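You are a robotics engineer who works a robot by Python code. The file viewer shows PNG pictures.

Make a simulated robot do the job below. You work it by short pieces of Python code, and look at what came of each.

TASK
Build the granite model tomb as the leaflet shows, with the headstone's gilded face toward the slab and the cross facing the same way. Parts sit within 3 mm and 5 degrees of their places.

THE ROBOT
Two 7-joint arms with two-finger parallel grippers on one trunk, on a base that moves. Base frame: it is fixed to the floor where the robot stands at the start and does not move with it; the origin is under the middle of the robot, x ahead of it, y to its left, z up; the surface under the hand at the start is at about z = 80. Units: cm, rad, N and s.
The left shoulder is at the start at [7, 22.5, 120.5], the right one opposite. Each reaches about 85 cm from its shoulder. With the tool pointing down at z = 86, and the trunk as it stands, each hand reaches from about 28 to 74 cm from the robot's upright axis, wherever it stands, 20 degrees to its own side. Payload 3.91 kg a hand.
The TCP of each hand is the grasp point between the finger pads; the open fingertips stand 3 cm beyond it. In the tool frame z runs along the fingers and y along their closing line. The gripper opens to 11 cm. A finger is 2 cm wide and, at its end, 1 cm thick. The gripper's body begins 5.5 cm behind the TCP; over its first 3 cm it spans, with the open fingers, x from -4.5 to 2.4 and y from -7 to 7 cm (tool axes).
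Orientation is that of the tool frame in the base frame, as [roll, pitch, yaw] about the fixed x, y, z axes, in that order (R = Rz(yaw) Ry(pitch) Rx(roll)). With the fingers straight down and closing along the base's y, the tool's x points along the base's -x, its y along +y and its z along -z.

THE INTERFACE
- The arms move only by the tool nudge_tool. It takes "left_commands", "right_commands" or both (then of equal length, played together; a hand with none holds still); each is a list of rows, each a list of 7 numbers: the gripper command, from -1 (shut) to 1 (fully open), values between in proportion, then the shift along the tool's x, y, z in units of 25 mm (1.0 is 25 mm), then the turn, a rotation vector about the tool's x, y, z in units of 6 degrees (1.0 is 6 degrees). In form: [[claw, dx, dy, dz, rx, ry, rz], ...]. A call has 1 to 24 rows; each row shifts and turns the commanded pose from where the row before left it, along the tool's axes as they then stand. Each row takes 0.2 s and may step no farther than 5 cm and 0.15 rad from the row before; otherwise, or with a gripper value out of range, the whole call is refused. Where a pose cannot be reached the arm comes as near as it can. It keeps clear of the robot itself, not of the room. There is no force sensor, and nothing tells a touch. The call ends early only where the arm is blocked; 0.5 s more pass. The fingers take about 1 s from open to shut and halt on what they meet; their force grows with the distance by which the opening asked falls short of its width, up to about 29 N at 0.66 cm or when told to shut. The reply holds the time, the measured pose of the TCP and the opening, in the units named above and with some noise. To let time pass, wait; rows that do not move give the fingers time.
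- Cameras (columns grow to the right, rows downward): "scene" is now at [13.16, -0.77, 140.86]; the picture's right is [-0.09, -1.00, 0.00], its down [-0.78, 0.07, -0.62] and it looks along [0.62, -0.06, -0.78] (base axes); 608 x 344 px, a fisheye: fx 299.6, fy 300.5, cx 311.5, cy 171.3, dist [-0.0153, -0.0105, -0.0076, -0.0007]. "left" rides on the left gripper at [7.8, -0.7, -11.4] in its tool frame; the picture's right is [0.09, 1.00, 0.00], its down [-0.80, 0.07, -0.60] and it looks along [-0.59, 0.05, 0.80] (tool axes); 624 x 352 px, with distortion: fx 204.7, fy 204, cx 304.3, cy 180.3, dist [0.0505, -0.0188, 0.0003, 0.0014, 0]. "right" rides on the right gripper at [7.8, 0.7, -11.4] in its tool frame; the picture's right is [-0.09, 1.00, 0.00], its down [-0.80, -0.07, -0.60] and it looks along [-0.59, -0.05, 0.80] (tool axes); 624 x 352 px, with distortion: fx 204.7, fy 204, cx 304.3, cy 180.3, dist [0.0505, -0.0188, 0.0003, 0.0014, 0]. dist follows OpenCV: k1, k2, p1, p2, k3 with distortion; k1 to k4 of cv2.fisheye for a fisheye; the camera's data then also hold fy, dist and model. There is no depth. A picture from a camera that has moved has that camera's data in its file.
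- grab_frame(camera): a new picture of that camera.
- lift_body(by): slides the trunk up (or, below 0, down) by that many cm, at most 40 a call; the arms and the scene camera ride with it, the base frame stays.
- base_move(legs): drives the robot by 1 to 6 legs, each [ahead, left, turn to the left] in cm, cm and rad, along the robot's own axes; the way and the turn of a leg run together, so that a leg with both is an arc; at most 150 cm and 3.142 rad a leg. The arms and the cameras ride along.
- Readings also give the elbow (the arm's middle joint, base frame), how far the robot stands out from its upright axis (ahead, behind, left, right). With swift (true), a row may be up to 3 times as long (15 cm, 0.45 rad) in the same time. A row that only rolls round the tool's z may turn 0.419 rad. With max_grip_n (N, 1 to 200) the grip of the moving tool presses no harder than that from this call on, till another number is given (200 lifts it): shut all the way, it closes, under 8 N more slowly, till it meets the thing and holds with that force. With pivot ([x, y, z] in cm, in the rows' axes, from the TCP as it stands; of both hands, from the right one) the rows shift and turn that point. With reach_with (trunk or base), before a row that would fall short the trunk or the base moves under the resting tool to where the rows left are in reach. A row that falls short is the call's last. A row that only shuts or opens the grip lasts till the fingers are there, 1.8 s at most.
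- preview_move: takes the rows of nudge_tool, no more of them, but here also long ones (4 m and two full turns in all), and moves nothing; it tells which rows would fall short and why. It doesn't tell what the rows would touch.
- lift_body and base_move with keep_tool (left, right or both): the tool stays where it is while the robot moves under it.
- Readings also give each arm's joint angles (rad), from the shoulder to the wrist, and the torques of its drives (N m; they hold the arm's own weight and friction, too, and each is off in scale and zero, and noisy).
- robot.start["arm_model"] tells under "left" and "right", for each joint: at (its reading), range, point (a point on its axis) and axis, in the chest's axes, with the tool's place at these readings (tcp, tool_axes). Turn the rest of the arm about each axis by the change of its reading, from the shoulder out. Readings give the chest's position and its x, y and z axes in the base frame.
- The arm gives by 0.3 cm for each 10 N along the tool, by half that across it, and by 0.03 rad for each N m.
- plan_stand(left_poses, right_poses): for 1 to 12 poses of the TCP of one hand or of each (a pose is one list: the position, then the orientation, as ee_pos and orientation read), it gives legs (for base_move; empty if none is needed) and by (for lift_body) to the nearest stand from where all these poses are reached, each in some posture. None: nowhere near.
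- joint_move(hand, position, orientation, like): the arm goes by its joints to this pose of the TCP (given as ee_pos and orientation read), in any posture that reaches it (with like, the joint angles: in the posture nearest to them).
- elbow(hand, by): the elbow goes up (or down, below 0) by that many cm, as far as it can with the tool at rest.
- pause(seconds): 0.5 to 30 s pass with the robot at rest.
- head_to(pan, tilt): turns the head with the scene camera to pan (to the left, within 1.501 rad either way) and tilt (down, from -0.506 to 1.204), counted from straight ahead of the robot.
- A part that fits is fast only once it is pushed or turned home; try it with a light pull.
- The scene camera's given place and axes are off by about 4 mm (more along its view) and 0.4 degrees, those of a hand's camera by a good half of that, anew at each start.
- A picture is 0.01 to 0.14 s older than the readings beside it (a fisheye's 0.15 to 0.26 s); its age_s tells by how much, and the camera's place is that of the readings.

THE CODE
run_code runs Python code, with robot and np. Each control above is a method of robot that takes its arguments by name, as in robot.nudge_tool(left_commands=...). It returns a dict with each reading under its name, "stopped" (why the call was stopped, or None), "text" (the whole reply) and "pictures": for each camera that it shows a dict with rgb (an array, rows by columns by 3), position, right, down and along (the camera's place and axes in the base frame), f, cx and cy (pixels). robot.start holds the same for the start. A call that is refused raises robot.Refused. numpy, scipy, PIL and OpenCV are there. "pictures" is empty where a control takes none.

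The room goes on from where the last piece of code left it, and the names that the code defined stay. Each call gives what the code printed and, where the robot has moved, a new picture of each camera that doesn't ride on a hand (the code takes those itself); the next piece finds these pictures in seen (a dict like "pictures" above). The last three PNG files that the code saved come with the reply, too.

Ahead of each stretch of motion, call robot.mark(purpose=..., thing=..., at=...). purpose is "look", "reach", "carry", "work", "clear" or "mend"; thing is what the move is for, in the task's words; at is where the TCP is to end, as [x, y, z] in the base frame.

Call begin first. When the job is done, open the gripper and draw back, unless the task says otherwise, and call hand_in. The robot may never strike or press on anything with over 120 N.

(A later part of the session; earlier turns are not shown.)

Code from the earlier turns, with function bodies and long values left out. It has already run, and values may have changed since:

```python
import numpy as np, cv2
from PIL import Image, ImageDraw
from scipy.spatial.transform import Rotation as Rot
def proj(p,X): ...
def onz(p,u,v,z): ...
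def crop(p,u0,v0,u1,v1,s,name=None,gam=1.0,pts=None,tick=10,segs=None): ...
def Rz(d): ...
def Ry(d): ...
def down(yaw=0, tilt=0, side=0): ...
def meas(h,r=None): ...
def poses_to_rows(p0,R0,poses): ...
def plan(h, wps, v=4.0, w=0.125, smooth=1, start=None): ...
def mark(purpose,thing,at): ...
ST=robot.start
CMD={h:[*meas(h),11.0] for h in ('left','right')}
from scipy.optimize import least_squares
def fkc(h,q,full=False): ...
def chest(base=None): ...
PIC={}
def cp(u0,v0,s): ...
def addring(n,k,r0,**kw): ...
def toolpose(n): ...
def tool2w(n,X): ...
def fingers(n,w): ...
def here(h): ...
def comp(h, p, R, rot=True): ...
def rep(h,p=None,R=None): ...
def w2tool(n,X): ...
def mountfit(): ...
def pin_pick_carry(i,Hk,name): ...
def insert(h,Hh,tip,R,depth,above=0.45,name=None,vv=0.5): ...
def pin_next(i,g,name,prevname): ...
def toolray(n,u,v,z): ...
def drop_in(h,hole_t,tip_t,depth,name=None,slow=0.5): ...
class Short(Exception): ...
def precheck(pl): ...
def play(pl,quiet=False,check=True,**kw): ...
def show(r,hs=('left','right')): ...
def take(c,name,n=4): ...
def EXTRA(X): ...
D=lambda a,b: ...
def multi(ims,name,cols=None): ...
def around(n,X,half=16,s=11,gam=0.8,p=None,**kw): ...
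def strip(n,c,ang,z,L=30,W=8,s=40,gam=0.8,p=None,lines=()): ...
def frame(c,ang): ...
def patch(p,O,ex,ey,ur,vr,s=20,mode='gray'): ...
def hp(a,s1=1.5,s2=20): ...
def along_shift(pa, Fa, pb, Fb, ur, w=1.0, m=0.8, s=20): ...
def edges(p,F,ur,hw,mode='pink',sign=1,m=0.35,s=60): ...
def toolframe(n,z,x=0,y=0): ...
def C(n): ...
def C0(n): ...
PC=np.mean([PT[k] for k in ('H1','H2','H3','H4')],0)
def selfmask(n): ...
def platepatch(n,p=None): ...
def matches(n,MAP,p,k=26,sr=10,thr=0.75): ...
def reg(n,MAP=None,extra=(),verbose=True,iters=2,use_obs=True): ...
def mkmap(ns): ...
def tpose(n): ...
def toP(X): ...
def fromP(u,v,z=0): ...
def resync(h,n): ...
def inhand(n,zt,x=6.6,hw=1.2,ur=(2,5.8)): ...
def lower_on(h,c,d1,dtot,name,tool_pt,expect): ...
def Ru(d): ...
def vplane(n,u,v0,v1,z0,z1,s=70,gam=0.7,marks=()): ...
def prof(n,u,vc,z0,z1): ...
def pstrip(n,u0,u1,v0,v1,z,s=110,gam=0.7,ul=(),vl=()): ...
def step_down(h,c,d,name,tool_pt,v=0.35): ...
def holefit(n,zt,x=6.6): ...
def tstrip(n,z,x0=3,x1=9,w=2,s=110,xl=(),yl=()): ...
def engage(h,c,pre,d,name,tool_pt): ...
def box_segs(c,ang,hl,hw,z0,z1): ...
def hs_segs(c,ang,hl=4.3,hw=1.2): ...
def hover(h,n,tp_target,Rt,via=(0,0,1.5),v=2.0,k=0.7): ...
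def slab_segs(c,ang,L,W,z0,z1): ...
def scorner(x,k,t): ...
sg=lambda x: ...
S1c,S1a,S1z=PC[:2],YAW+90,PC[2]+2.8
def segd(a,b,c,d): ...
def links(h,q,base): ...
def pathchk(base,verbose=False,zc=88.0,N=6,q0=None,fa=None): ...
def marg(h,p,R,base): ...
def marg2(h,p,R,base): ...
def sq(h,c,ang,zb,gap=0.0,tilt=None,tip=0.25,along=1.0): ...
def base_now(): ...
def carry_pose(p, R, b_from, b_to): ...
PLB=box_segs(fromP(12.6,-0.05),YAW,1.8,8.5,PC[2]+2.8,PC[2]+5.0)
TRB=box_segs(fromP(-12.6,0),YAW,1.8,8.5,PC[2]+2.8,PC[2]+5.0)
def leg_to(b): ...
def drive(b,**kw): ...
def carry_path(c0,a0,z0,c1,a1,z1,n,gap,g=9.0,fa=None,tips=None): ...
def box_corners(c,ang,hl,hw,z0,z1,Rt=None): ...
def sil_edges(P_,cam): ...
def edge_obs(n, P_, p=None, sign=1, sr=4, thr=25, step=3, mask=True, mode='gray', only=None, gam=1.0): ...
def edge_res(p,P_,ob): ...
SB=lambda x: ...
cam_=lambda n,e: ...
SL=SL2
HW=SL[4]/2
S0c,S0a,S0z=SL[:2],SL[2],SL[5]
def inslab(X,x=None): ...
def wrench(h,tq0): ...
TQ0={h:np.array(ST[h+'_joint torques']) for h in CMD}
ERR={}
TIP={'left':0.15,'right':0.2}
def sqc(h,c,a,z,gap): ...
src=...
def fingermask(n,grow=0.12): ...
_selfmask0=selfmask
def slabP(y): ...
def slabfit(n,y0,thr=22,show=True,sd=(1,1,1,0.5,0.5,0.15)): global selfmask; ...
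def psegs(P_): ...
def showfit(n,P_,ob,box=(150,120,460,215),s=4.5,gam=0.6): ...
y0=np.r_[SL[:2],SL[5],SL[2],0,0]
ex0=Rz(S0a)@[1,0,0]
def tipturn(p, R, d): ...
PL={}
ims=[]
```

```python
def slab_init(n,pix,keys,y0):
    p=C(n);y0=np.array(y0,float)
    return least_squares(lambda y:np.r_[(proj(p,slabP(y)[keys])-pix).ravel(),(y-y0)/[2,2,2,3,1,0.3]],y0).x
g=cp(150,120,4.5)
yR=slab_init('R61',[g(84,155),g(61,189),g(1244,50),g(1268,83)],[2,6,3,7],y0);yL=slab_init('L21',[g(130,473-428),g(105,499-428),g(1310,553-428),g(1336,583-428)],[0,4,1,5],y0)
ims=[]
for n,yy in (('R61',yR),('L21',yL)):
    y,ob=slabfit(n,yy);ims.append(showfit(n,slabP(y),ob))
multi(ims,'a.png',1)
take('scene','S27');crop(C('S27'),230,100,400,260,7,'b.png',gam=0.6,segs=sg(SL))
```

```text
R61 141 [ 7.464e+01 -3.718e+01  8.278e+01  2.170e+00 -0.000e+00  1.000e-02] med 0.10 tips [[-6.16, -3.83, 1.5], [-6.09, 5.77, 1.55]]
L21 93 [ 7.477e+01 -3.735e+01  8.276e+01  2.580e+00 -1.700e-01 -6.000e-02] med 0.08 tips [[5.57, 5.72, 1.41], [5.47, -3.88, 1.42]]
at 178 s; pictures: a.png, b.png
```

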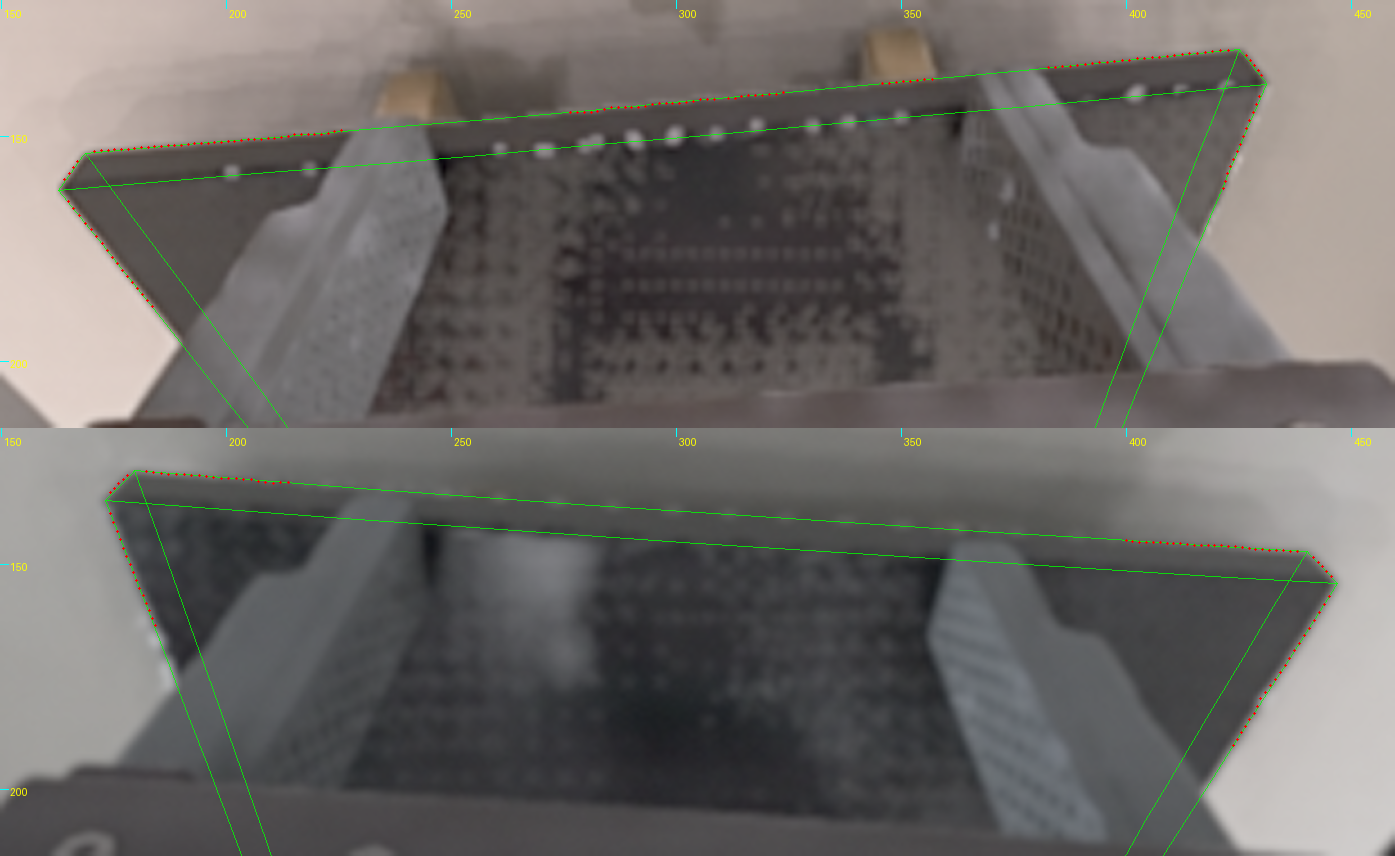

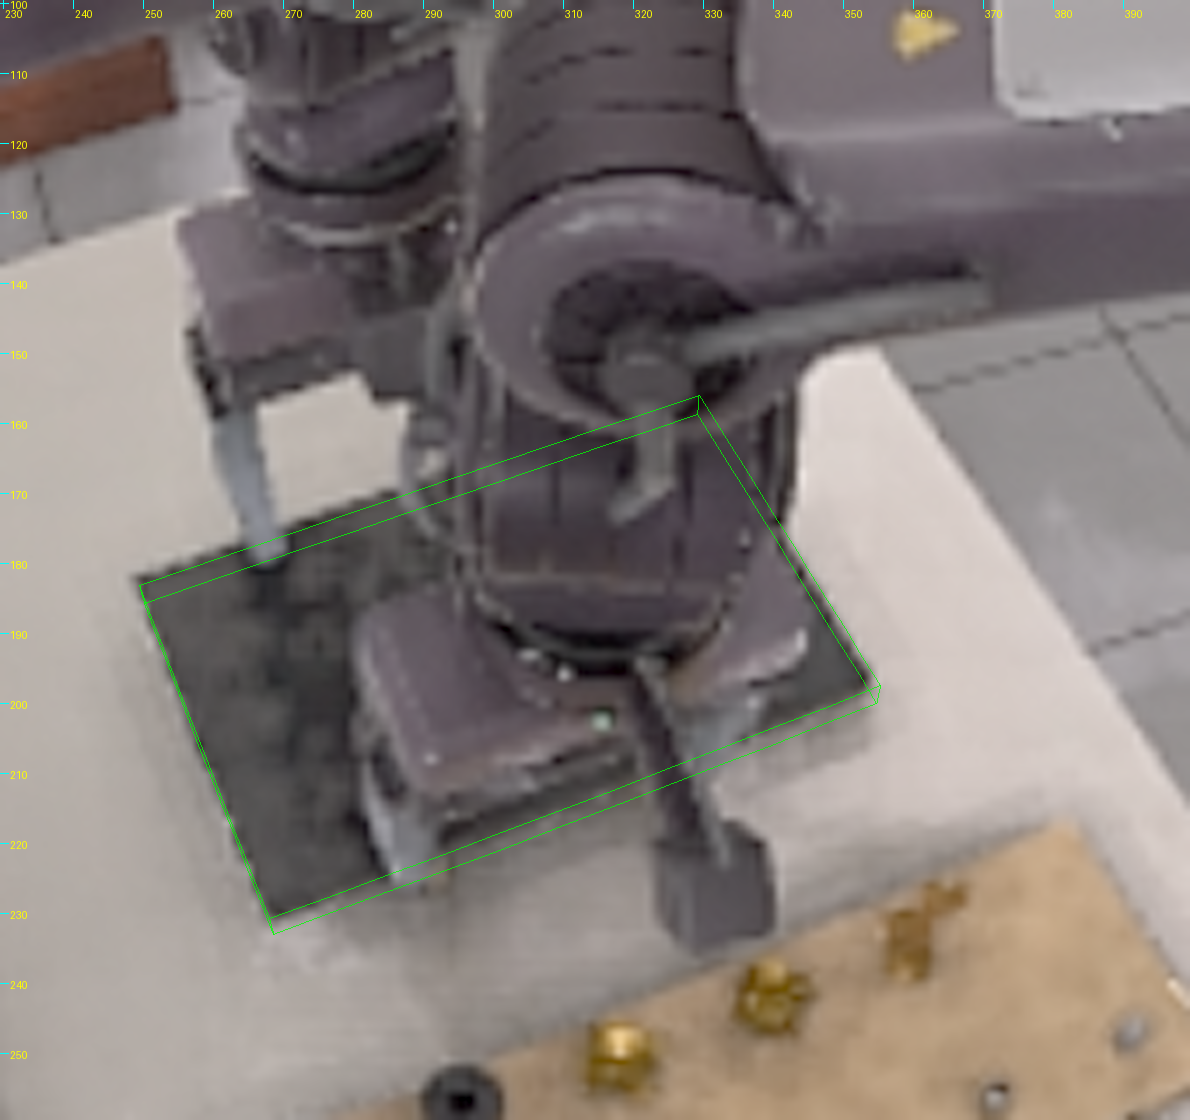

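```python
TB={'left':(18.5,6.0),'right':(25.0,4.4)};DB=0.3
def sb(h,c,a,zb,gap=0.0,d=None,along=0.0,dt=0.0):
    # outer pad against the slab's lower long edge; gap>0: outside
    th,w=TB[h];th=th+dt;d=DB if d is None else d;yaw=a+90 if h=='right' else a-90
    R=down(yaw,0,th);out=Rz(yaw)@[0,1,0]
    P=np.array([c[0],c[1],zb-d])+out*(HW-d*np.tan(np.radians(th-1.5))+gap)+along*(Rz(a)@[0,1,0])
    return P-R@np.array([0,w/2,3.0]),R
S0c,S0a,S0z=np.array([74.70,-37.27]),2.3,82.8
for h in TB:
    p,R=sb(h,S0c,S0a,S0z);w=TB[h][1];x_=np.r_[S0c,S0a,SL[3:5],S0z,0]
    print(h,p.round(2),'outer tip',inslab(p+R@[0,w/2,3],x_),'inner tip',inslab(p+R@[0,-w/2,3],x_),'body in',inslab(p+R@[0,-5.75,-5.5],x_),'body out',inslab(p+R@[0,5.75,-5.5],x_),'cam',inslab(p+R@[7.8,0,-11.4],x_))
_sq=sq;sq=lambda h,c,a,z,**k:sb(h,c,a,z,-0.8)
q0={h:np.array(ST[h+'_joint angles']) for h in TB};q0['left'][6]+=1.57;q0['right'][6]-=1.57
print(pathchk((*base_now(),120.5),True,zc=87.8,q0=q0));sq=_sq
```

```text
left [ 79.57 -37.07  86.3 ] outer tip [ 6.77 -0.   -0.3 ] inner tip [ 1.08 -0.    1.6 ] body in [ 1.17  0.   10.54] body out [12.07  0.    6.89] cam [ 8.49  7.8  14.31]
right [ 68.7  -37.51  86.15] outer tip [-6.73  0.   -0.3 ] inner tip [-2.74 -0.    1.56] body in [-3.12 -0.   10.76] body out [-13.54  -0.     5.9 ] cam [-10.82  -7.8   13.68]
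left [ 78.8 -37.1  86.3] [ 1.56 -0.32 -2.49  0.47 -1.16  1.08  1.24] 0.46 [ 62. -18. 119.]
right [ 69.5 -37.5  86.1] [ 1.62  0.47 -1.98  1.89 -0.97 -0.45  1.02] 0.0 [ 48. -63. 121.]
  d 14.9
left [ 78.8 -37.1  91.3] [ 1.67 -0.32 -2.49  0.52 -1.24  1.15  1.2 ] 0.2 [ 62. -18. 122.]
right [ 69.5 -37.5  91.1] [ 1.71  0.5  -1.9   1.95 -1.08 -0.37  1.09] 0.0 [ 48. -63. 124.]
  d 15.1
left [ 76.9 -29.3  91.3] [ 1.64  0.24 -1.85  1.11 -1.39  0.5   1.51] 0.02 [ 67.  -3. 122.]
right [ 68.2 -32.5  91.1] [ 1.71  0.45 -1.9   1.98 -0.98 -0.32  0.83] 0.01 [ 49. -62. 124.]
  d 15.2
left [ 74.6 -21.7  91.3] [ 1.58  0.63 -1.72  1.54 -1.34  0.33  1.87] 0.0 [ 66.   8. 121.]
right [ 67.3 -27.4  91.1] [ 1.7   0.37 -1.9   1.94 -0.9  -0.23  0.57] 0.01 [ 50. -60. 124.]
  d 15.2
left [ 72.1 -14.2  91.3] [ 1.54  0.97 -1.66  1.85 -1.29  0.22  2.15] 0.0 [ 62.  17. 120.]
right [ 66.9 -21.9  91.1] [ 1.7   0.25 -1.89  1.85 -0.85 -0.1   0.32] 0.01 [ 52. -57. 124.]
  d 15.2
left [69.3 -7.2 91.3] [ 1.5   1.3  -1.63  2.07 -1.24  0.15  2.35] 0.0 [ 55.  24. 120.]
right [ 66.7 -16.1  91.1] [ 1.7   0.08 -1.89  1.69 -0.81  0.07  0.07] 0.01 [ 54. -52. 124.]
  d 15.2
left [66.4 -0.4 91.3] [ 1.47  1.62 -1.64  2.23 -1.19  0.1   2.49] 0.0 [ 46.  28. 120.]
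right [66.7 -9.7 91.1] [ 1.71 -0.14 -1.91  1.45 -0.79  0.28 -0.18] 0.0 [ 55. -46. 124.]
  d 15.2
left [66.4 -0.4 88. ] [ 1.41  1.59 -1.7   2.19 -1.08  0.04  2.45] 0.0 [ 47.  28. 120.]
right [66.7 -9.7 87.8] [ 1.65 -0.17 -1.96  1.42 -0.75  0.25 -0.21] 0.0 [ 55. -45. 122.]
  d 15.2
(np.float64(0.46), np.float64(14.9), np.float64(0.08))
at 178 s; pictures: none, as the robot has not moved
```

```python
TB={'left':(15.5,7.0),'right':(29.0,3.7)};DB=0.25
sq=lambda h,c,a,z,**k:sb(h,c,a,z,-0.8)
print(pathchk((*base_now(),120.5),True,zc=87.8,q0=q0));sq=_sq
def carry_b(c0,a0,z0,c1,a1,z1,n,gap):
    return {h:[(*sb(h,np.array(c0)+(np.array(c1)-c0)*s,a0+(a1-a0)*s,z0+(z1-z0)*s,gap),TB[h][1]) for s in np.linspace(0,1,n+1)[1:]] for h in TB}
seq={}
cp_=carry_b(S0c,S0a,87.8,S1c,S1a,87.8,12,-0.9)
for h in TB:
    w=TB[h][1];pm=sb(h,S0c,S0a,S0z+3,0.8);Rm_=CMD[h][1]@Rot.from_rotvec(Rot.from_matrix(CMD[h][1].T@pm[1]).as_rotvec()/2).as_matrix()
    seq[h]=[((CMD[h][0]+pm[0])/2+[0,0,1],Rm_,w),(*pm,w),(*sb(h,S0c,S0a,S0z,0.6),w),(*sb(h,S0c,S0a,S0z,-0.9),w),(*sb(h,S0c,S0a,87.8,-0.9),w)]+cp_[h]+[(*sb(h,S1c,S1a,S1z,-0.9),w),(*sb(h,S1c,S1a,S1z,0.6),w),(*sb(h,S1c,S1a,S1z+4,1.0),w)]
r=robot.preview_move(**{h+'_commands':poses_to_rows(CMD[h][0],CMD[h][1],seq[h]) for h in seq});print(r['text'])
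```

```text
left [ 78.1 -37.1  86.4] [ 1.57 -0.3  -2.37  0.51 -1.22  0.94  1.21] 0.02 [ 62. -18. 119.]
right [ 68.9 -37.5  86.1] [ 1.61  0.5  -2.    1.95 -0.91 -0.55  1.01] 0.0 [ 48. -64. 121.]
  d 15.2
left [ 78.1 -37.1  91.4] [ 1.68 -0.27 -2.3   0.59 -1.32  0.94  1.17] 0.02 [ 62. -17. 122.]
right [ 68.9 -37.5  91.1] [ 1.7   0.53 -1.92  2.02 -1.04 -0.47  1.09] 0.0 [ 47. -64. 124.]
  d 15.2
left [ 76.3 -29.5  91.4] [ 1.63  0.26 -1.82  1.18 -1.39  0.42  1.56] 0.0 [ 68.  -3. 122.]
right [ 67.7 -32.7  91.1] [ 1.7   0.5  -1.92  2.04 -0.92 -0.41  0.81] 0.01 [ 48. -63. 124.]
  d 15.3
left [ 74.1 -22.1  91.4] [ 1.59  0.62 -1.71  1.58 -1.35  0.27  1.92] 0.0 [ 67.   8. 121.]
right [ 66.9 -27.7  91.1] [ 1.69  0.43 -1.92  2.01 -0.82 -0.3   0.54] 0.01 [ 49. -62. 123.]
  d 15.3
left [ 71.7 -14.8  91.4] [ 1.54  0.94 -1.66  1.87 -1.32  0.18  2.19] 0.0 [ 62.  16. 120.]
right [ 66.6 -22.4  91.1] [ 1.69  0.31 -1.92  1.91 -0.76 -0.14  0.28] 0.01 [ 51. -59. 123.]
  d 15.2
left [69.1 -7.8 91.4] [ 1.51  1.25 -1.63  2.09 -1.28  0.11  2.41] 0.0 [ 56.  23. 120.]
right [ 66.6 -16.6  91.1] [ 1.69  0.14 -1.91  1.74 -0.73  0.05  0.05] 0.01 [ 53. -54. 124.]
  d 15.2
left [66.4 -1.1 91.4] [ 1.49  1.56 -1.63  2.24 -1.24  0.06  2.56] 0.0 [ 48.  28. 120.]
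right [ 66.7 -10.3  91.1] [ 1.69 -0.08 -1.92  1.5  -0.72  0.27 -0.19] 0.0 [ 55. -48. 124.]
  d 15.2
left [66.4 -1.1 88. ] [ 1.43  1.54 -1.7   2.2  -1.14 -0.    2.51] 0.0 [ 49.  28. 120.]
right [ 66.7 -10.3  87.7] [ 1.63 -0.1  -1.97  1.46 -0.68  0.25 -0.22] 0.0 [ 55. -47. 122.]
  d 15.2
(np.float64(0.02), np.float64(15.2), np.float64(0.08))
every row is in reach
at 178 s; pictures: scene
```

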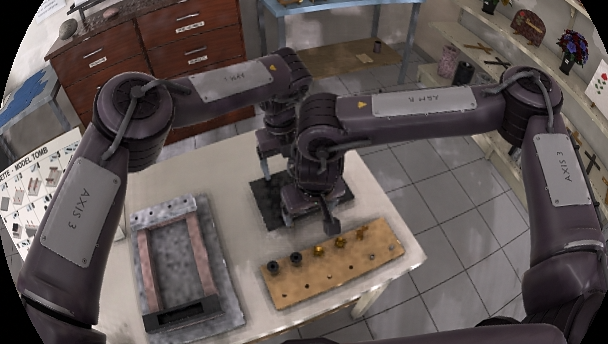

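```python
for gp in (-1.5,-2.2,-3.0):
    s2={h:seq[h][:3]+[(*sb(h,S0c,S0a,S0z,gp),TB[h][1])] for h in TB}
    print(gp,robot.preview_move(**{h+'_commands':poses_to_rows(CMD[h][0],CMD[h][1],s2[h]) for h in s2})['text'][:400])
ims=[]
for n in ('R13','R16','R58','R29'):
    X=np.array([59,-38,84.]);S_=[([x,y,81.7],[x,y,88.]) for x,y in ((58.9,-35.4),(59.05,-40.4))]
    ims.append(around(n,X,half=75,s=4,pts=[[x,y,z] for x,y in ((58.9,-35.4),(59.05,-40.4)) for z in (82,84,86,88)]))
multi(ims,'a.png',2)
```

```text
-1.5 every row is in reach
-2.2 every row is in reach
-3.0 every row is in reach
at 178 s; pictures: scene, a.png
```

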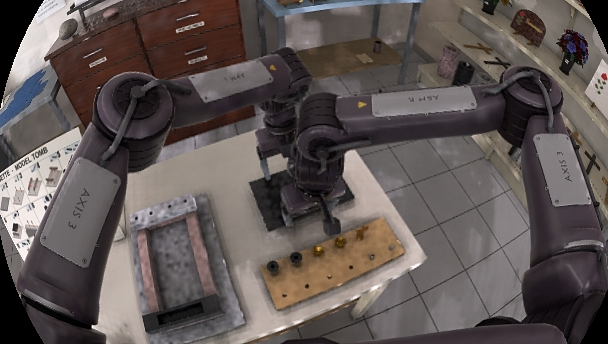

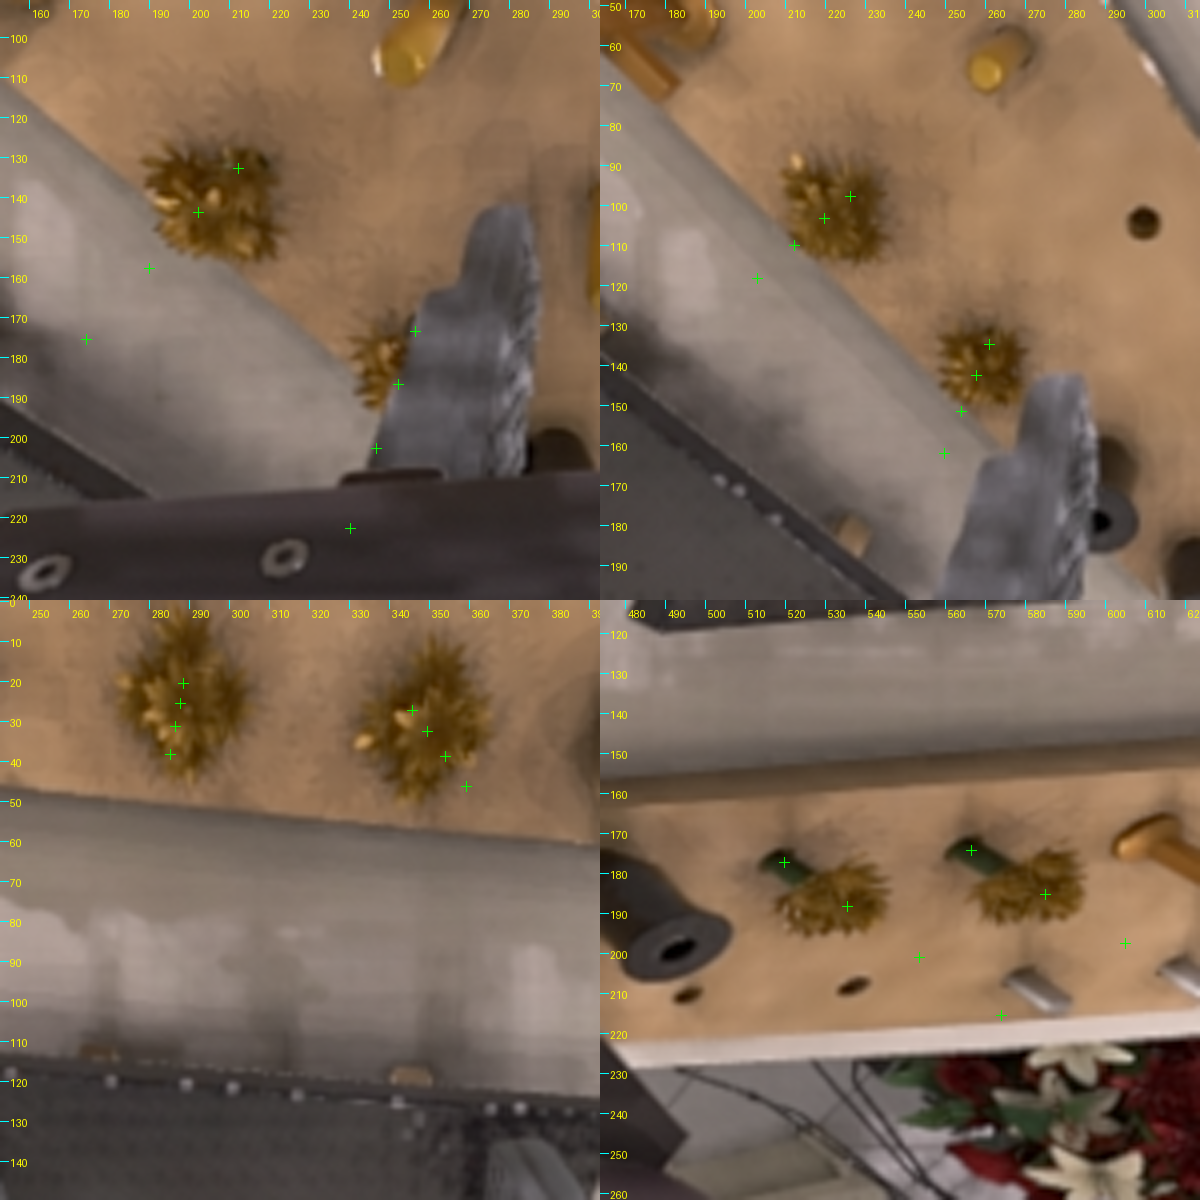

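```python
PL={}
for h,s in (('right',-1),('left',1)):
    w=TB[h][1];p1,R1=sb(h,S0c,S0a,S0z+3.2,1.0);p2,R2=sb(h,S0c,S0a,S0z+0.8,0.7)
    Ra=CMD[h][1]@Rot.from_rotvec(Rot.from_matrix(CMD[h][1].T@R1).as_rotvec()*0.12).as_matrix()
    PL[h]=plan(h,[(CMD[h][0]+[s*0.5,0,1.8],Ra,8.0,1.2),(p1,R1,w),(p2,R2,w,1.0)],w=0.135)
    print(h,len(PL[h]),min(min((p+R@[x,y,3])[2] for x in(-1,1) for y in(-g/2-1,g/2+1)) for p,R,g in PL[h][:-4]))
n=max(map(len,PL.values()))
def bodypts(p,R): return p+np.array([[x,y,z] for x in (-2.5,0,2.4) for y in np.linspace(-5.75,5.75,7) for z in (-5.5,-8.5,-11)]+[[-4.5,y,z] for y in (-3,0,3) for z in (-5.5,-8.5)]+[[9,0,-11.4]])@R.T
print([round(float(np.linalg.norm(bodypts(*PL['left'][min(i,len(PL['left'])-1)][:2])[:,None]-bodypts(*PL['right'][min(i,len(PL['right'])-1)][:2])[None],axis=2).min()),1) for i in range(n)])
mark('mend','slab',PL['right'][-1][0])
play(PL)
take('right','R62');take('left','L22');take('scene','S28')
for h in PL: rep(h)
SL[:3]=np.r_[S0c,S0a]
multi([crop(C('R62'),0,0,624,250,2,gam=0.6,tick=50,segs=sg(SL)),crop(C('L22'),0,0,624,250,2,gam=0.6,tick=50,segs=sg(SL))],'a.png',1)
```

```text
right 17 84.3080878542835
left 17 84.07460767529429
[6.9, 7.4, 7.5, 6.9, 6.5, 6.5, 6.3, 6.2, 5.5, 5.2, 5.6, 6.1, 6.4, 6.2, 6.0, 5.8, 5.8]
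t=182.5 chest [25.2, -20.55, 120.66]
 right p=[ 67.56 -37.6   87.12] err=[ 0.12 -0.04  0.25] rerr=[-0.12  0.2  -0.42] open=3.67 q=[1.83, 0.41, -2.2, 2.04, -0.83, -0.49, 1.19] tq=[14.1, 1.2, 7.2, -0.7, 0.1, -0.5, 0.0]
 left p=[ 79.71 -37.03  87.18] err=[0.09 0.04 0.  ] rerr=[0.11 0.01 0.18] open=7.09 q=[1.61, -0.3, -2.46, 0.53, -1.16, 1.02, 1.26] tq=[19.6, 0.9, 3.0, -4.4, 0.0, 0.1, 0.3]
right true [ 67.41 -37.65  86.91] err-cmd [-0.03 -0.09  0.04] [-0.09  0.22 -0.29]
left true [ 79.84 -37.04  87.4 ] err-cmd [0.22 0.03 0.22] [ 0.04 -0.02  0.03]
at 182 s; pictures: scene, a.png
```

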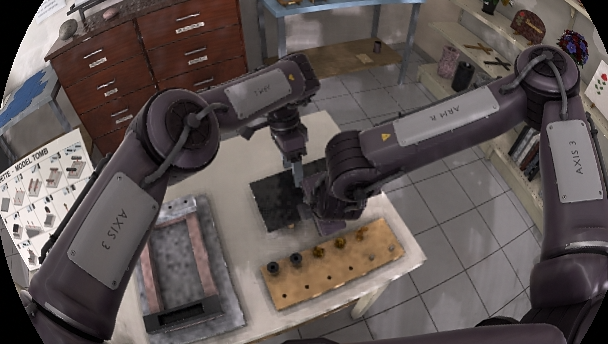

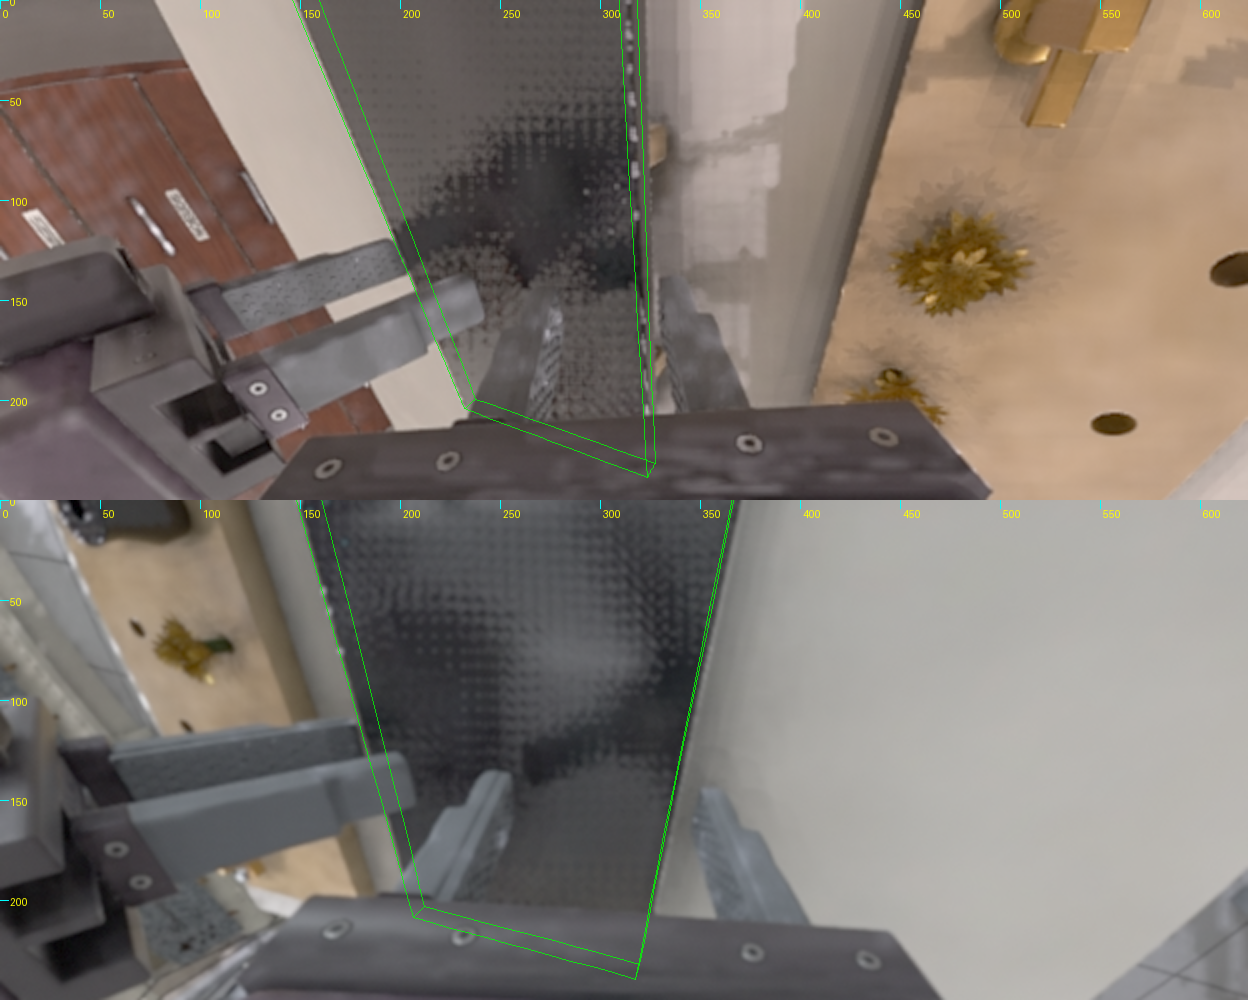

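```python
def slabfit(n,y0,thr=18,sd=(1,1,1,0.7,0.3,0.3),srs=(5,3,2),along_sd=0.05,vmax=None):
    global selfmask
    selfmask=fingermask;y=np.array(y0,float);p=C(n);al=Rz(y0[3])@[0,1,0]
    try:
        for it,sr in enumerate(srs):
            ob=edge_obs(n,slabP(y),p,thr=thr,step=1.5,sr=sr)
            if vmax: ob=[o for o in ob if vmax(o[3])]
            o=least_squares(lambda y:np.r_[edge_res(p,slabP(y),ob)/0.4,(y-y0)/np.array(sd),(y[:2]-y0[:2])@al[:2]/along_sd],y,loss='cauchy',f_scale=1.5);y=o.x
    finally: selfmask=_selfmask0
    P_=slabP(y);m=P_[:4].mean(0);ex=P_[0]-P_[3];ey=P_[0]-P_[1];ex/=np.linalg.norm(ex);ey/=np.linalg.norm(ey);B=np.stack([ex,ey,np.cross(ex,ey)],1)
    s=''
    if PIC[n]['cam']!='scene':
        t,R=tpose(n);w=PIC[n]['open'];s='tips %s'%[((t+R@[0,yy,3]-m)@B).round(2).tolist() for yy in (w/2,-w/2)]
    print(n,len(ob),np.round(y,2).tolist(),'med %.2f'%np.median(abs(edge_res(p,P_,ob))),s)
    return y,ob
y0=np.r_[S0c,S0z,S0a,0,0];ims=[]
for n in ('R62','L22'):
    y,ob=slabfit(n,y0);ims.append(showfit(n,slabP(y),ob,box=(130,0,400,215),s=3))
multi(ims,'a.png',2)
multi([crop(C('R62'),150,105,260,185,7,gam=0.6,segs=fingers('L22',7.09)),crop(C('L22'),120,95,230,175,7,gam=0.6,segs=fingers('R62',3.67))],'b.png')
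```

```text
R62 130 [74.48, -37.28, 82.87, 2.18, -0.06, -0.0] med 0.10 tips [[-7.24, -0.11, 0.53], [-4.02, -0.12, 2.29]]
L22 179 [74.84, -37.26, 82.85, 2.1, 0.42, 0.0] med 0.12 tips [[7.63, 0.05, 0.71], [0.79, 0.04, 2.6]]
at 182 s; pictures: a.png, b.png
```

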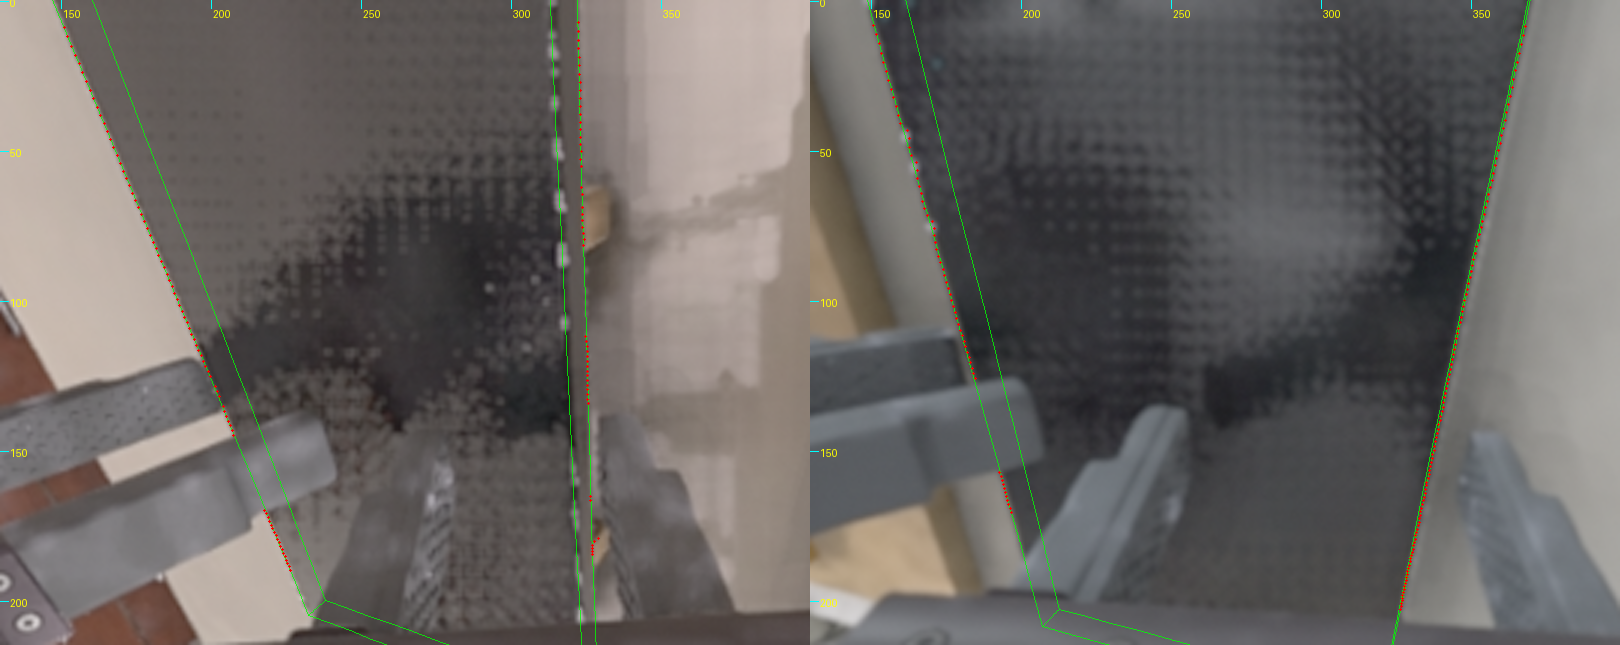

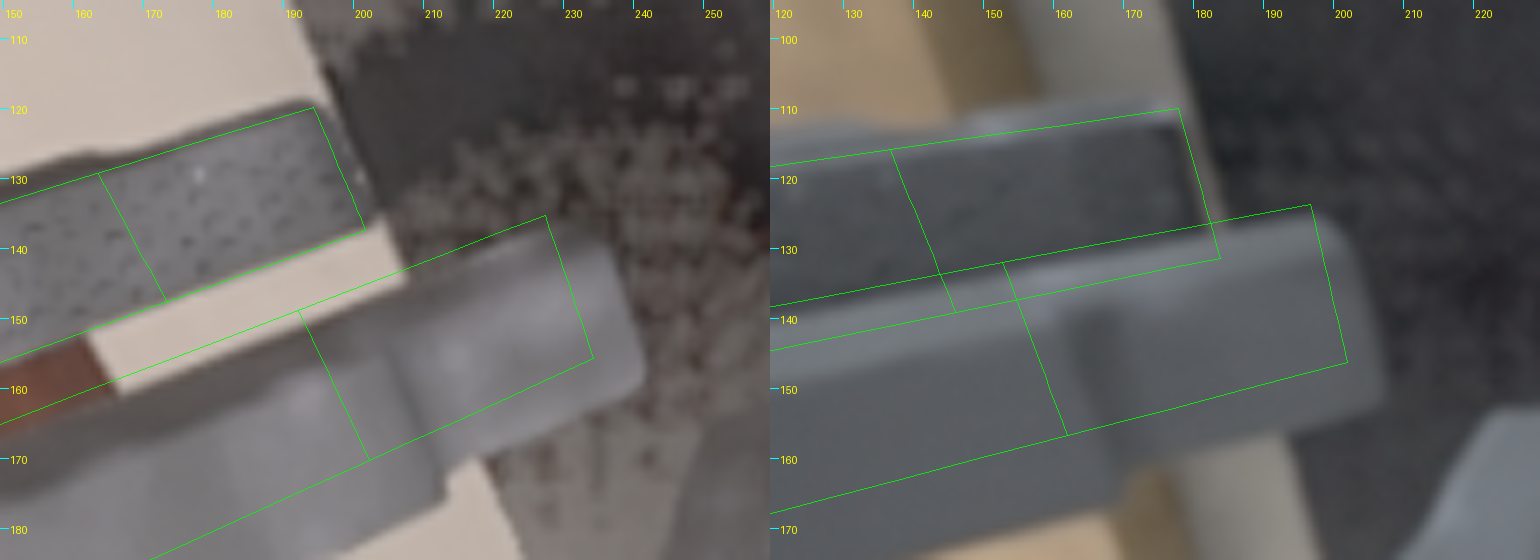

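```python
TQ0={h:np.array(ST[h+'_joint torques']) for h in CMD}
ex0=Rz(S0a)@[1,0,0];ey0=Rz(S0a)@[0,1,0];ez=np.array([0,0,1.])
PL={}
for h,s,cur,tgt,dz,dyaw in (('right',1,(-7.27,-0.08,0.55),(-6.73,0,-0.25),0.2,0.2),('left',-1,(7.63,0.03,0.68),(6.80,0,-0.25),-0.2,-0.2)):
    d=np.array(tgt)-cur;p=CMD[h][0]+d[0]*ex0+d[1]*ey0+d[2]*ez;R=Rz(dyaw)@CMD[h][1];w=TB[h][1]
    PL[h]=plan(h,[(p-s*0.45*ex0,R,w,0.5),(p-s*0.05*ex0,R,w,0.3),(p+s*0.85*ex0+dz*ez,R,w,0.3)],smooth=0.5)
print({h:len(PL[h]) for h in PL})
mark('reach','slab',PL['right'][-1][0])
play(PL)
take('right','R63');take('left','L23')
for h in PL: rep(h);print(wrench(h,TQ0[h]))
ims=[]
for n,dx in (('R63',-0.2),('L23',0.15)):
    y,ob=slabfit(n,y0+np.r_[dx,0,0,0,0,0]);ims.append(showfit(n,slabP(y),ob,box=(130,0,400,215),s=3))
multi(ims,'a.png',2)
```

```text
{'right': 8, 'left': 8}
t=184.8 chest [25.16, -20.56, 120.57]
 right p=[ 68.3  -37.63  86.06] err=[-0.52 -0.2  -0.21] rerr=[-0.25  1.74  0.18] open=3.93 q=[1.8, 0.39, -2.19, 1.99, -0.82, -0.46, 1.16] tq=[19.3, 2.2, 11.3, -6.6, 1.6, -3.4, 0.1]
 left p=[ 78.82 -36.92  86.15] err=[0.87 0.25 0.1 ] rerr=[-0.01 -1.32  0.09] open=7.28 q=[1.61, -0.23, -2.31, 0.63, -1.19, 0.84, 1.26] tq=[15.1, -4.1, 7.0, 1.4, -1.4, 3.1, 0.3]
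right true [ 68.11 -37.43  86.  ] err-cmd [-0.71 -0.   -0.27] [-0.24  1.82  0.37]
[15.3  1.1  0.8]
left true [ 78.89 -37.1   86.22] err-cmd [0.94 0.07 0.17] [-0.1  -1.35  0.11]
[-15.7   0.6   2.4]
R63 110 [74.44, -37.27, 82.91, 2.75, 0.06, -0.0] med 0.08 tips [[-6.71, 0.13, -0.48], [-3.21, 0.15, 1.32]]
L23 140 [74.83, -37.27, 82.78, 2.53, 0.32, -0.0] med 0.13 tips [[6.86, -0.04, -0.36], [-0.2, 0.02, 1.42]]
at 185 s; pictures: scene, a.png
```

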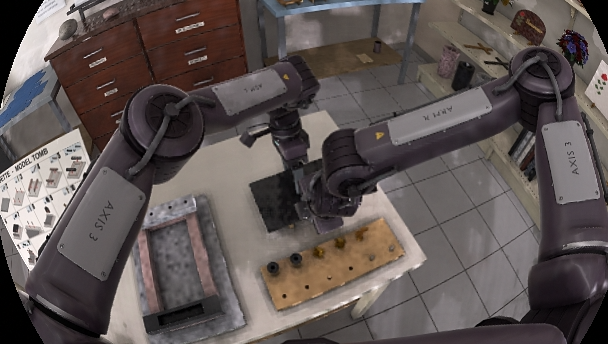

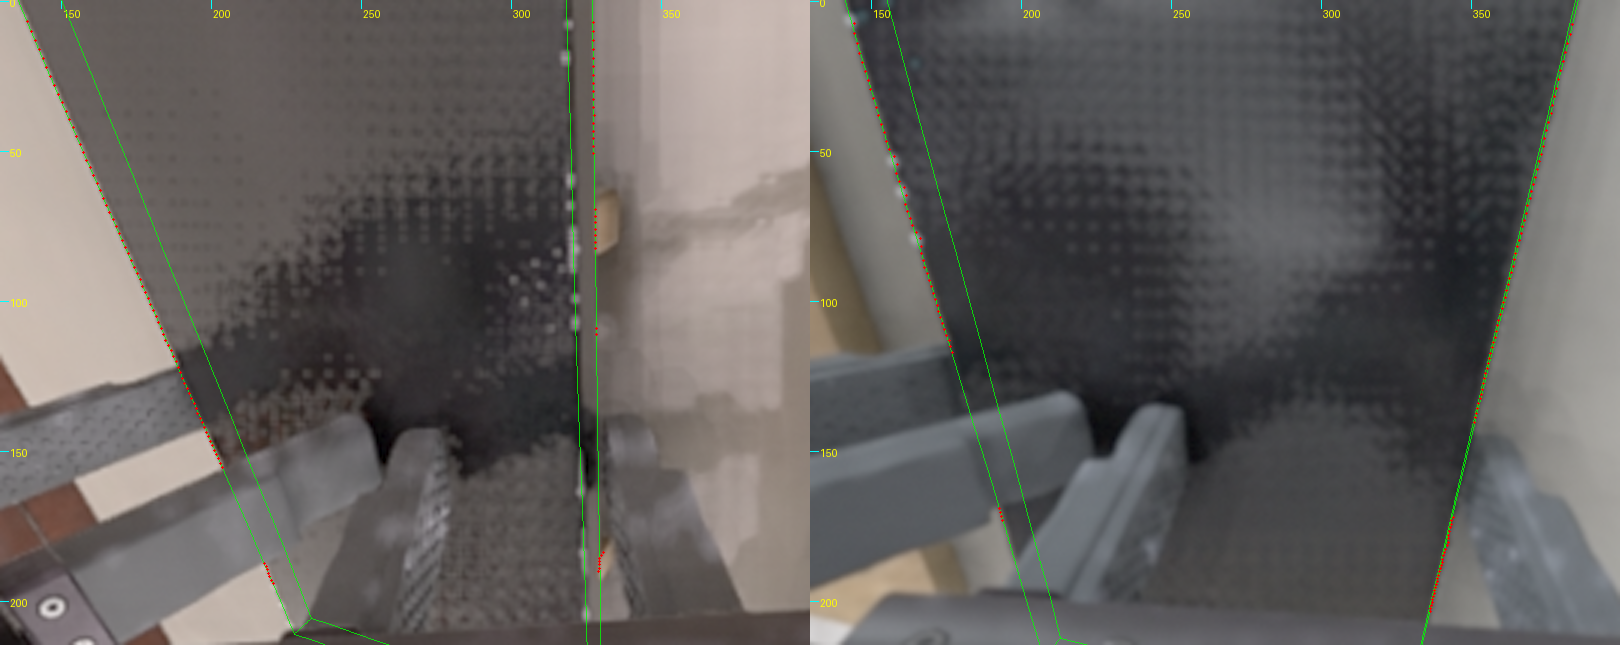

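```python
PL={h:plan(h,[(CMD[h][0]+1.4*ez+(0.1 if h=='right' else -0.1)*ex0,None,None,0.4)],smooth=0.6) for h in ('right','left')}
mark('carry','slab',sb('right',S1c,S1a,S1z)[0])
play(PL)
take('right','R64');take('left','L24');take('scene','S29')
for h in PL: rep(h);print(wrench(h,TQ0[h]))
ims=[]
for n,n0,yy in (('R64','R63',[74.44,-37.27,82.91,2.75,0,0]),('L24','L23',[74.83,-37.27,82.78,2.53,0.3,0])):
    y,ob=slabfit(n,np.array(yy)+np.r_[toolpose(n)[0]-toolpose(n0)[0],0,0,0],sd=(1,1,1,1,2,1));ims.append(showfit(n,slabP(y),ob,box=(130,0,400,215),s=3))
multi(ims,'a.png',2)
```

```text
t=186.3 chest [25.39, -20.68, 120.55]
 right p=[ 68.32 -37.46  87.36] err=[-0.6  -0.04 -0.31] rerr=[-0.37  1.79  0.18] open=3.97 q=[1.84, 0.39, -2.19, 2.01, -0.84, -0.43, 1.18] tq=[21.0, 3.5, 12.4, -7.4, 1.7, -4.0, 0.1]
 left p=[ 78.86 -37.03  87.36] err=[ 1.01  0.14 -0.09] rerr=[ 0.05 -1.2   0.2 ] open=7.29 q=[1.64, -0.22, -2.28, 0.66, -1.22, 0.84, 1.26] tq=[16.4, -5.0, 8.3, 1.2, -1.2, 3.5, 0.2]
right true [ 68.18 -37.47  87.25] err-cmd [-0.74 -0.05 -0.42] [-0.3   1.74  0.29]
[16.5  0.3  4.6]
left true [ 78.89 -37.02  87.42] err-cmd [ 1.04  0.15 -0.03] [ 0.04 -1.2   0.19]
[-16.7  -0.9   5.1]
R64 107 [74.5, -37.31, 84.14, 2.72, -0.13, 0.0] med 0.07 tips [[-6.71, 0.13, -0.47], [-3.18, 0.14, 1.35]]
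L24 137 [74.85, -37.19, 83.97, 2.52, 0.37, -0.0] med 0.11 tips [[6.83, -0.02, -0.36], [-0.23, 0.02, 1.44]]
at 186 s; pictures: scene, a.png
```

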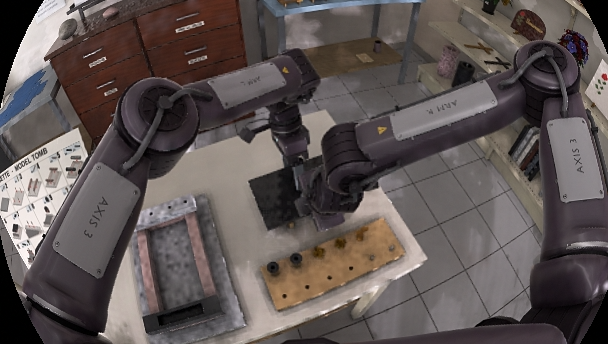

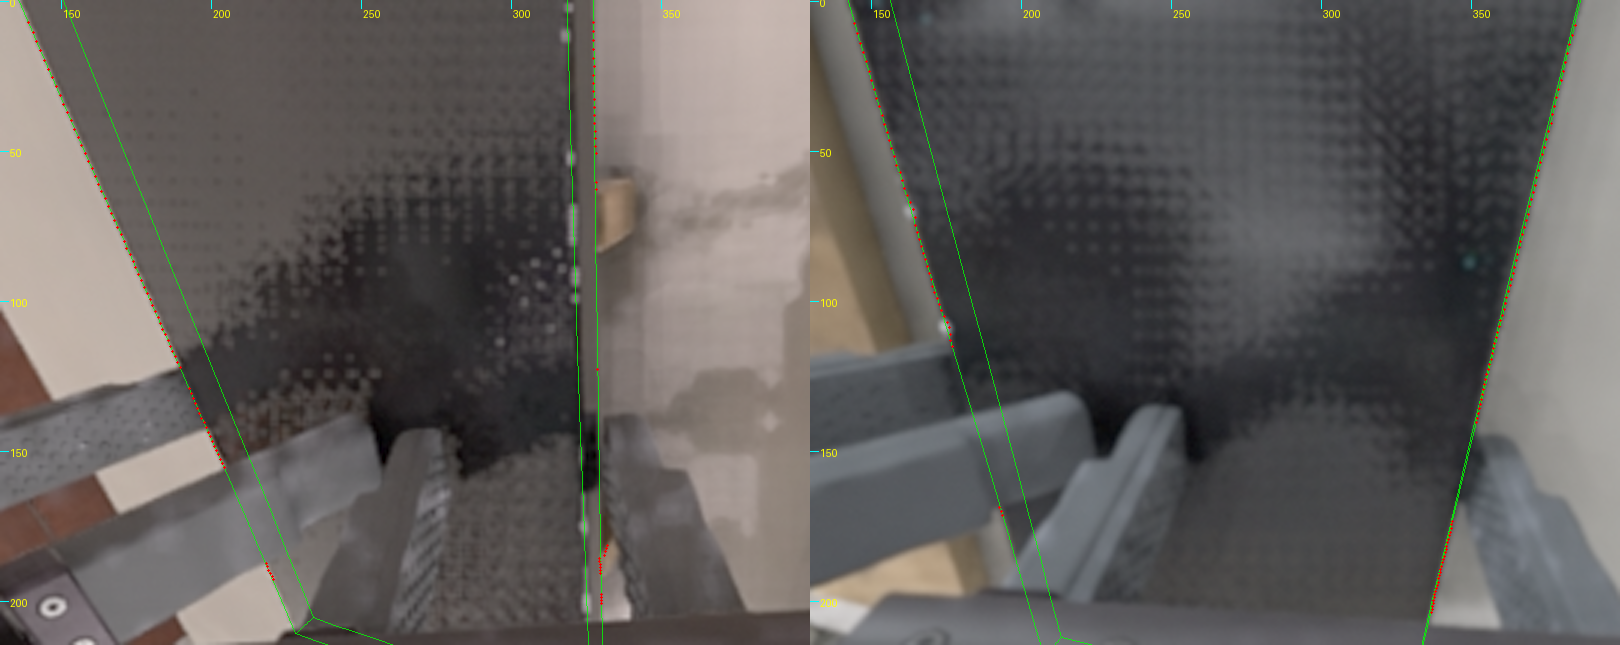

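```python
def rigid(h,c0,c1,D,start=None):
    p,R,g=start or CMD[h];return (np.array(c1)+D@(p-np.array(c0)),D@R,g)
c0=np.array([74.67,-37.27,84.05]);a0=2.62;c1=np.r_[PC[:2],87.9]
def ease(t,k=0.25):
    tt=np.linspace(0,1,1001);v=np.clip(np.minimum(tt,1-tt)/k,0,1);v=v*v*(3-2*v);s=np.cumsum(v);return np.interp(t,tt,s/s[-1])
PL={h:[] for h in ('right','left')}
for i in range(1,25):
    t=i/24;s=ease(np.clip((t-0.06)/0.94,0,1),0.25);zz=ease(min(t/0.36,1),0.4)*(88.3-c0[2])-ease(np.clip((t-0.8)/0.2,0,1),0.4)*0.4
    c=np.r_[c0[:2]+(c1[:2]-c0[:2])*s,c0[2]+zz]
    for h in PL: PL[h].append(rigid(h,c0,c,Rz((S1a-a0)*s)))
print(precheck(PL),np.abs(np.array(poses_to_rows(CMD['left'][0],CMD['left'][1],PL['left']))[:,1:]).max(0).round(2))
play(PL)
take('right','R65');take('left','L25');take('scene','S30')
for h in PL: rep(h)
yP=np.r_[PC[:2],87.9,S1a,0,0]
multi([crop(C('R65'),0,0,624,250,2,gam=0.6,tick=50,segs=psegs(slabP(yP))+PLB+TRB),crop(C('L25'),0,0,624,250,2,gam=0.6,tick=50,segs=psegs(slabP(yP))+PLB+TRB)],'a.png',1)
```

```text
None [0.91 0.66 0.3  0.   0.24 0.85]
t=191.5 chest [25.31, -20.22, 120.67]
 right p=[ 66.84 -11.05  91.16] err=[ 0.21 -0.78 -0.36] rerr=[-1.59  0.35 -0.49] open=3.99 q=[1.86, -0.13, -2.09, 1.56, -0.52, 0.35, -0.01] tq=[13.9, -0.1, 16.8, -2.6, 5.5, -0.2, 0.1]
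 left p=[66.5  -0.43 91.01] err=[ 0.03  0.91 -0.29] rerr=[1.19 0.21 0.17] open=7.29 q=[1.69, 1.58, -1.84, 2.25, -1.25, 0.04, 2.54] tq=[8.3, -4.5, 11.1, 5.1, 4.6, 2.2, 0.3]
right true [ 66.81 -11.03  91.15] err-cmd [ 0.18 -0.76 -0.37] [-1.66  0.32 -0.59]
left true [66.55 -0.31 91.06] err-cmd [ 0.08  1.04 -0.24] [1.21 0.18 0.04]
at 192 s; pictures: scene, a.png
```

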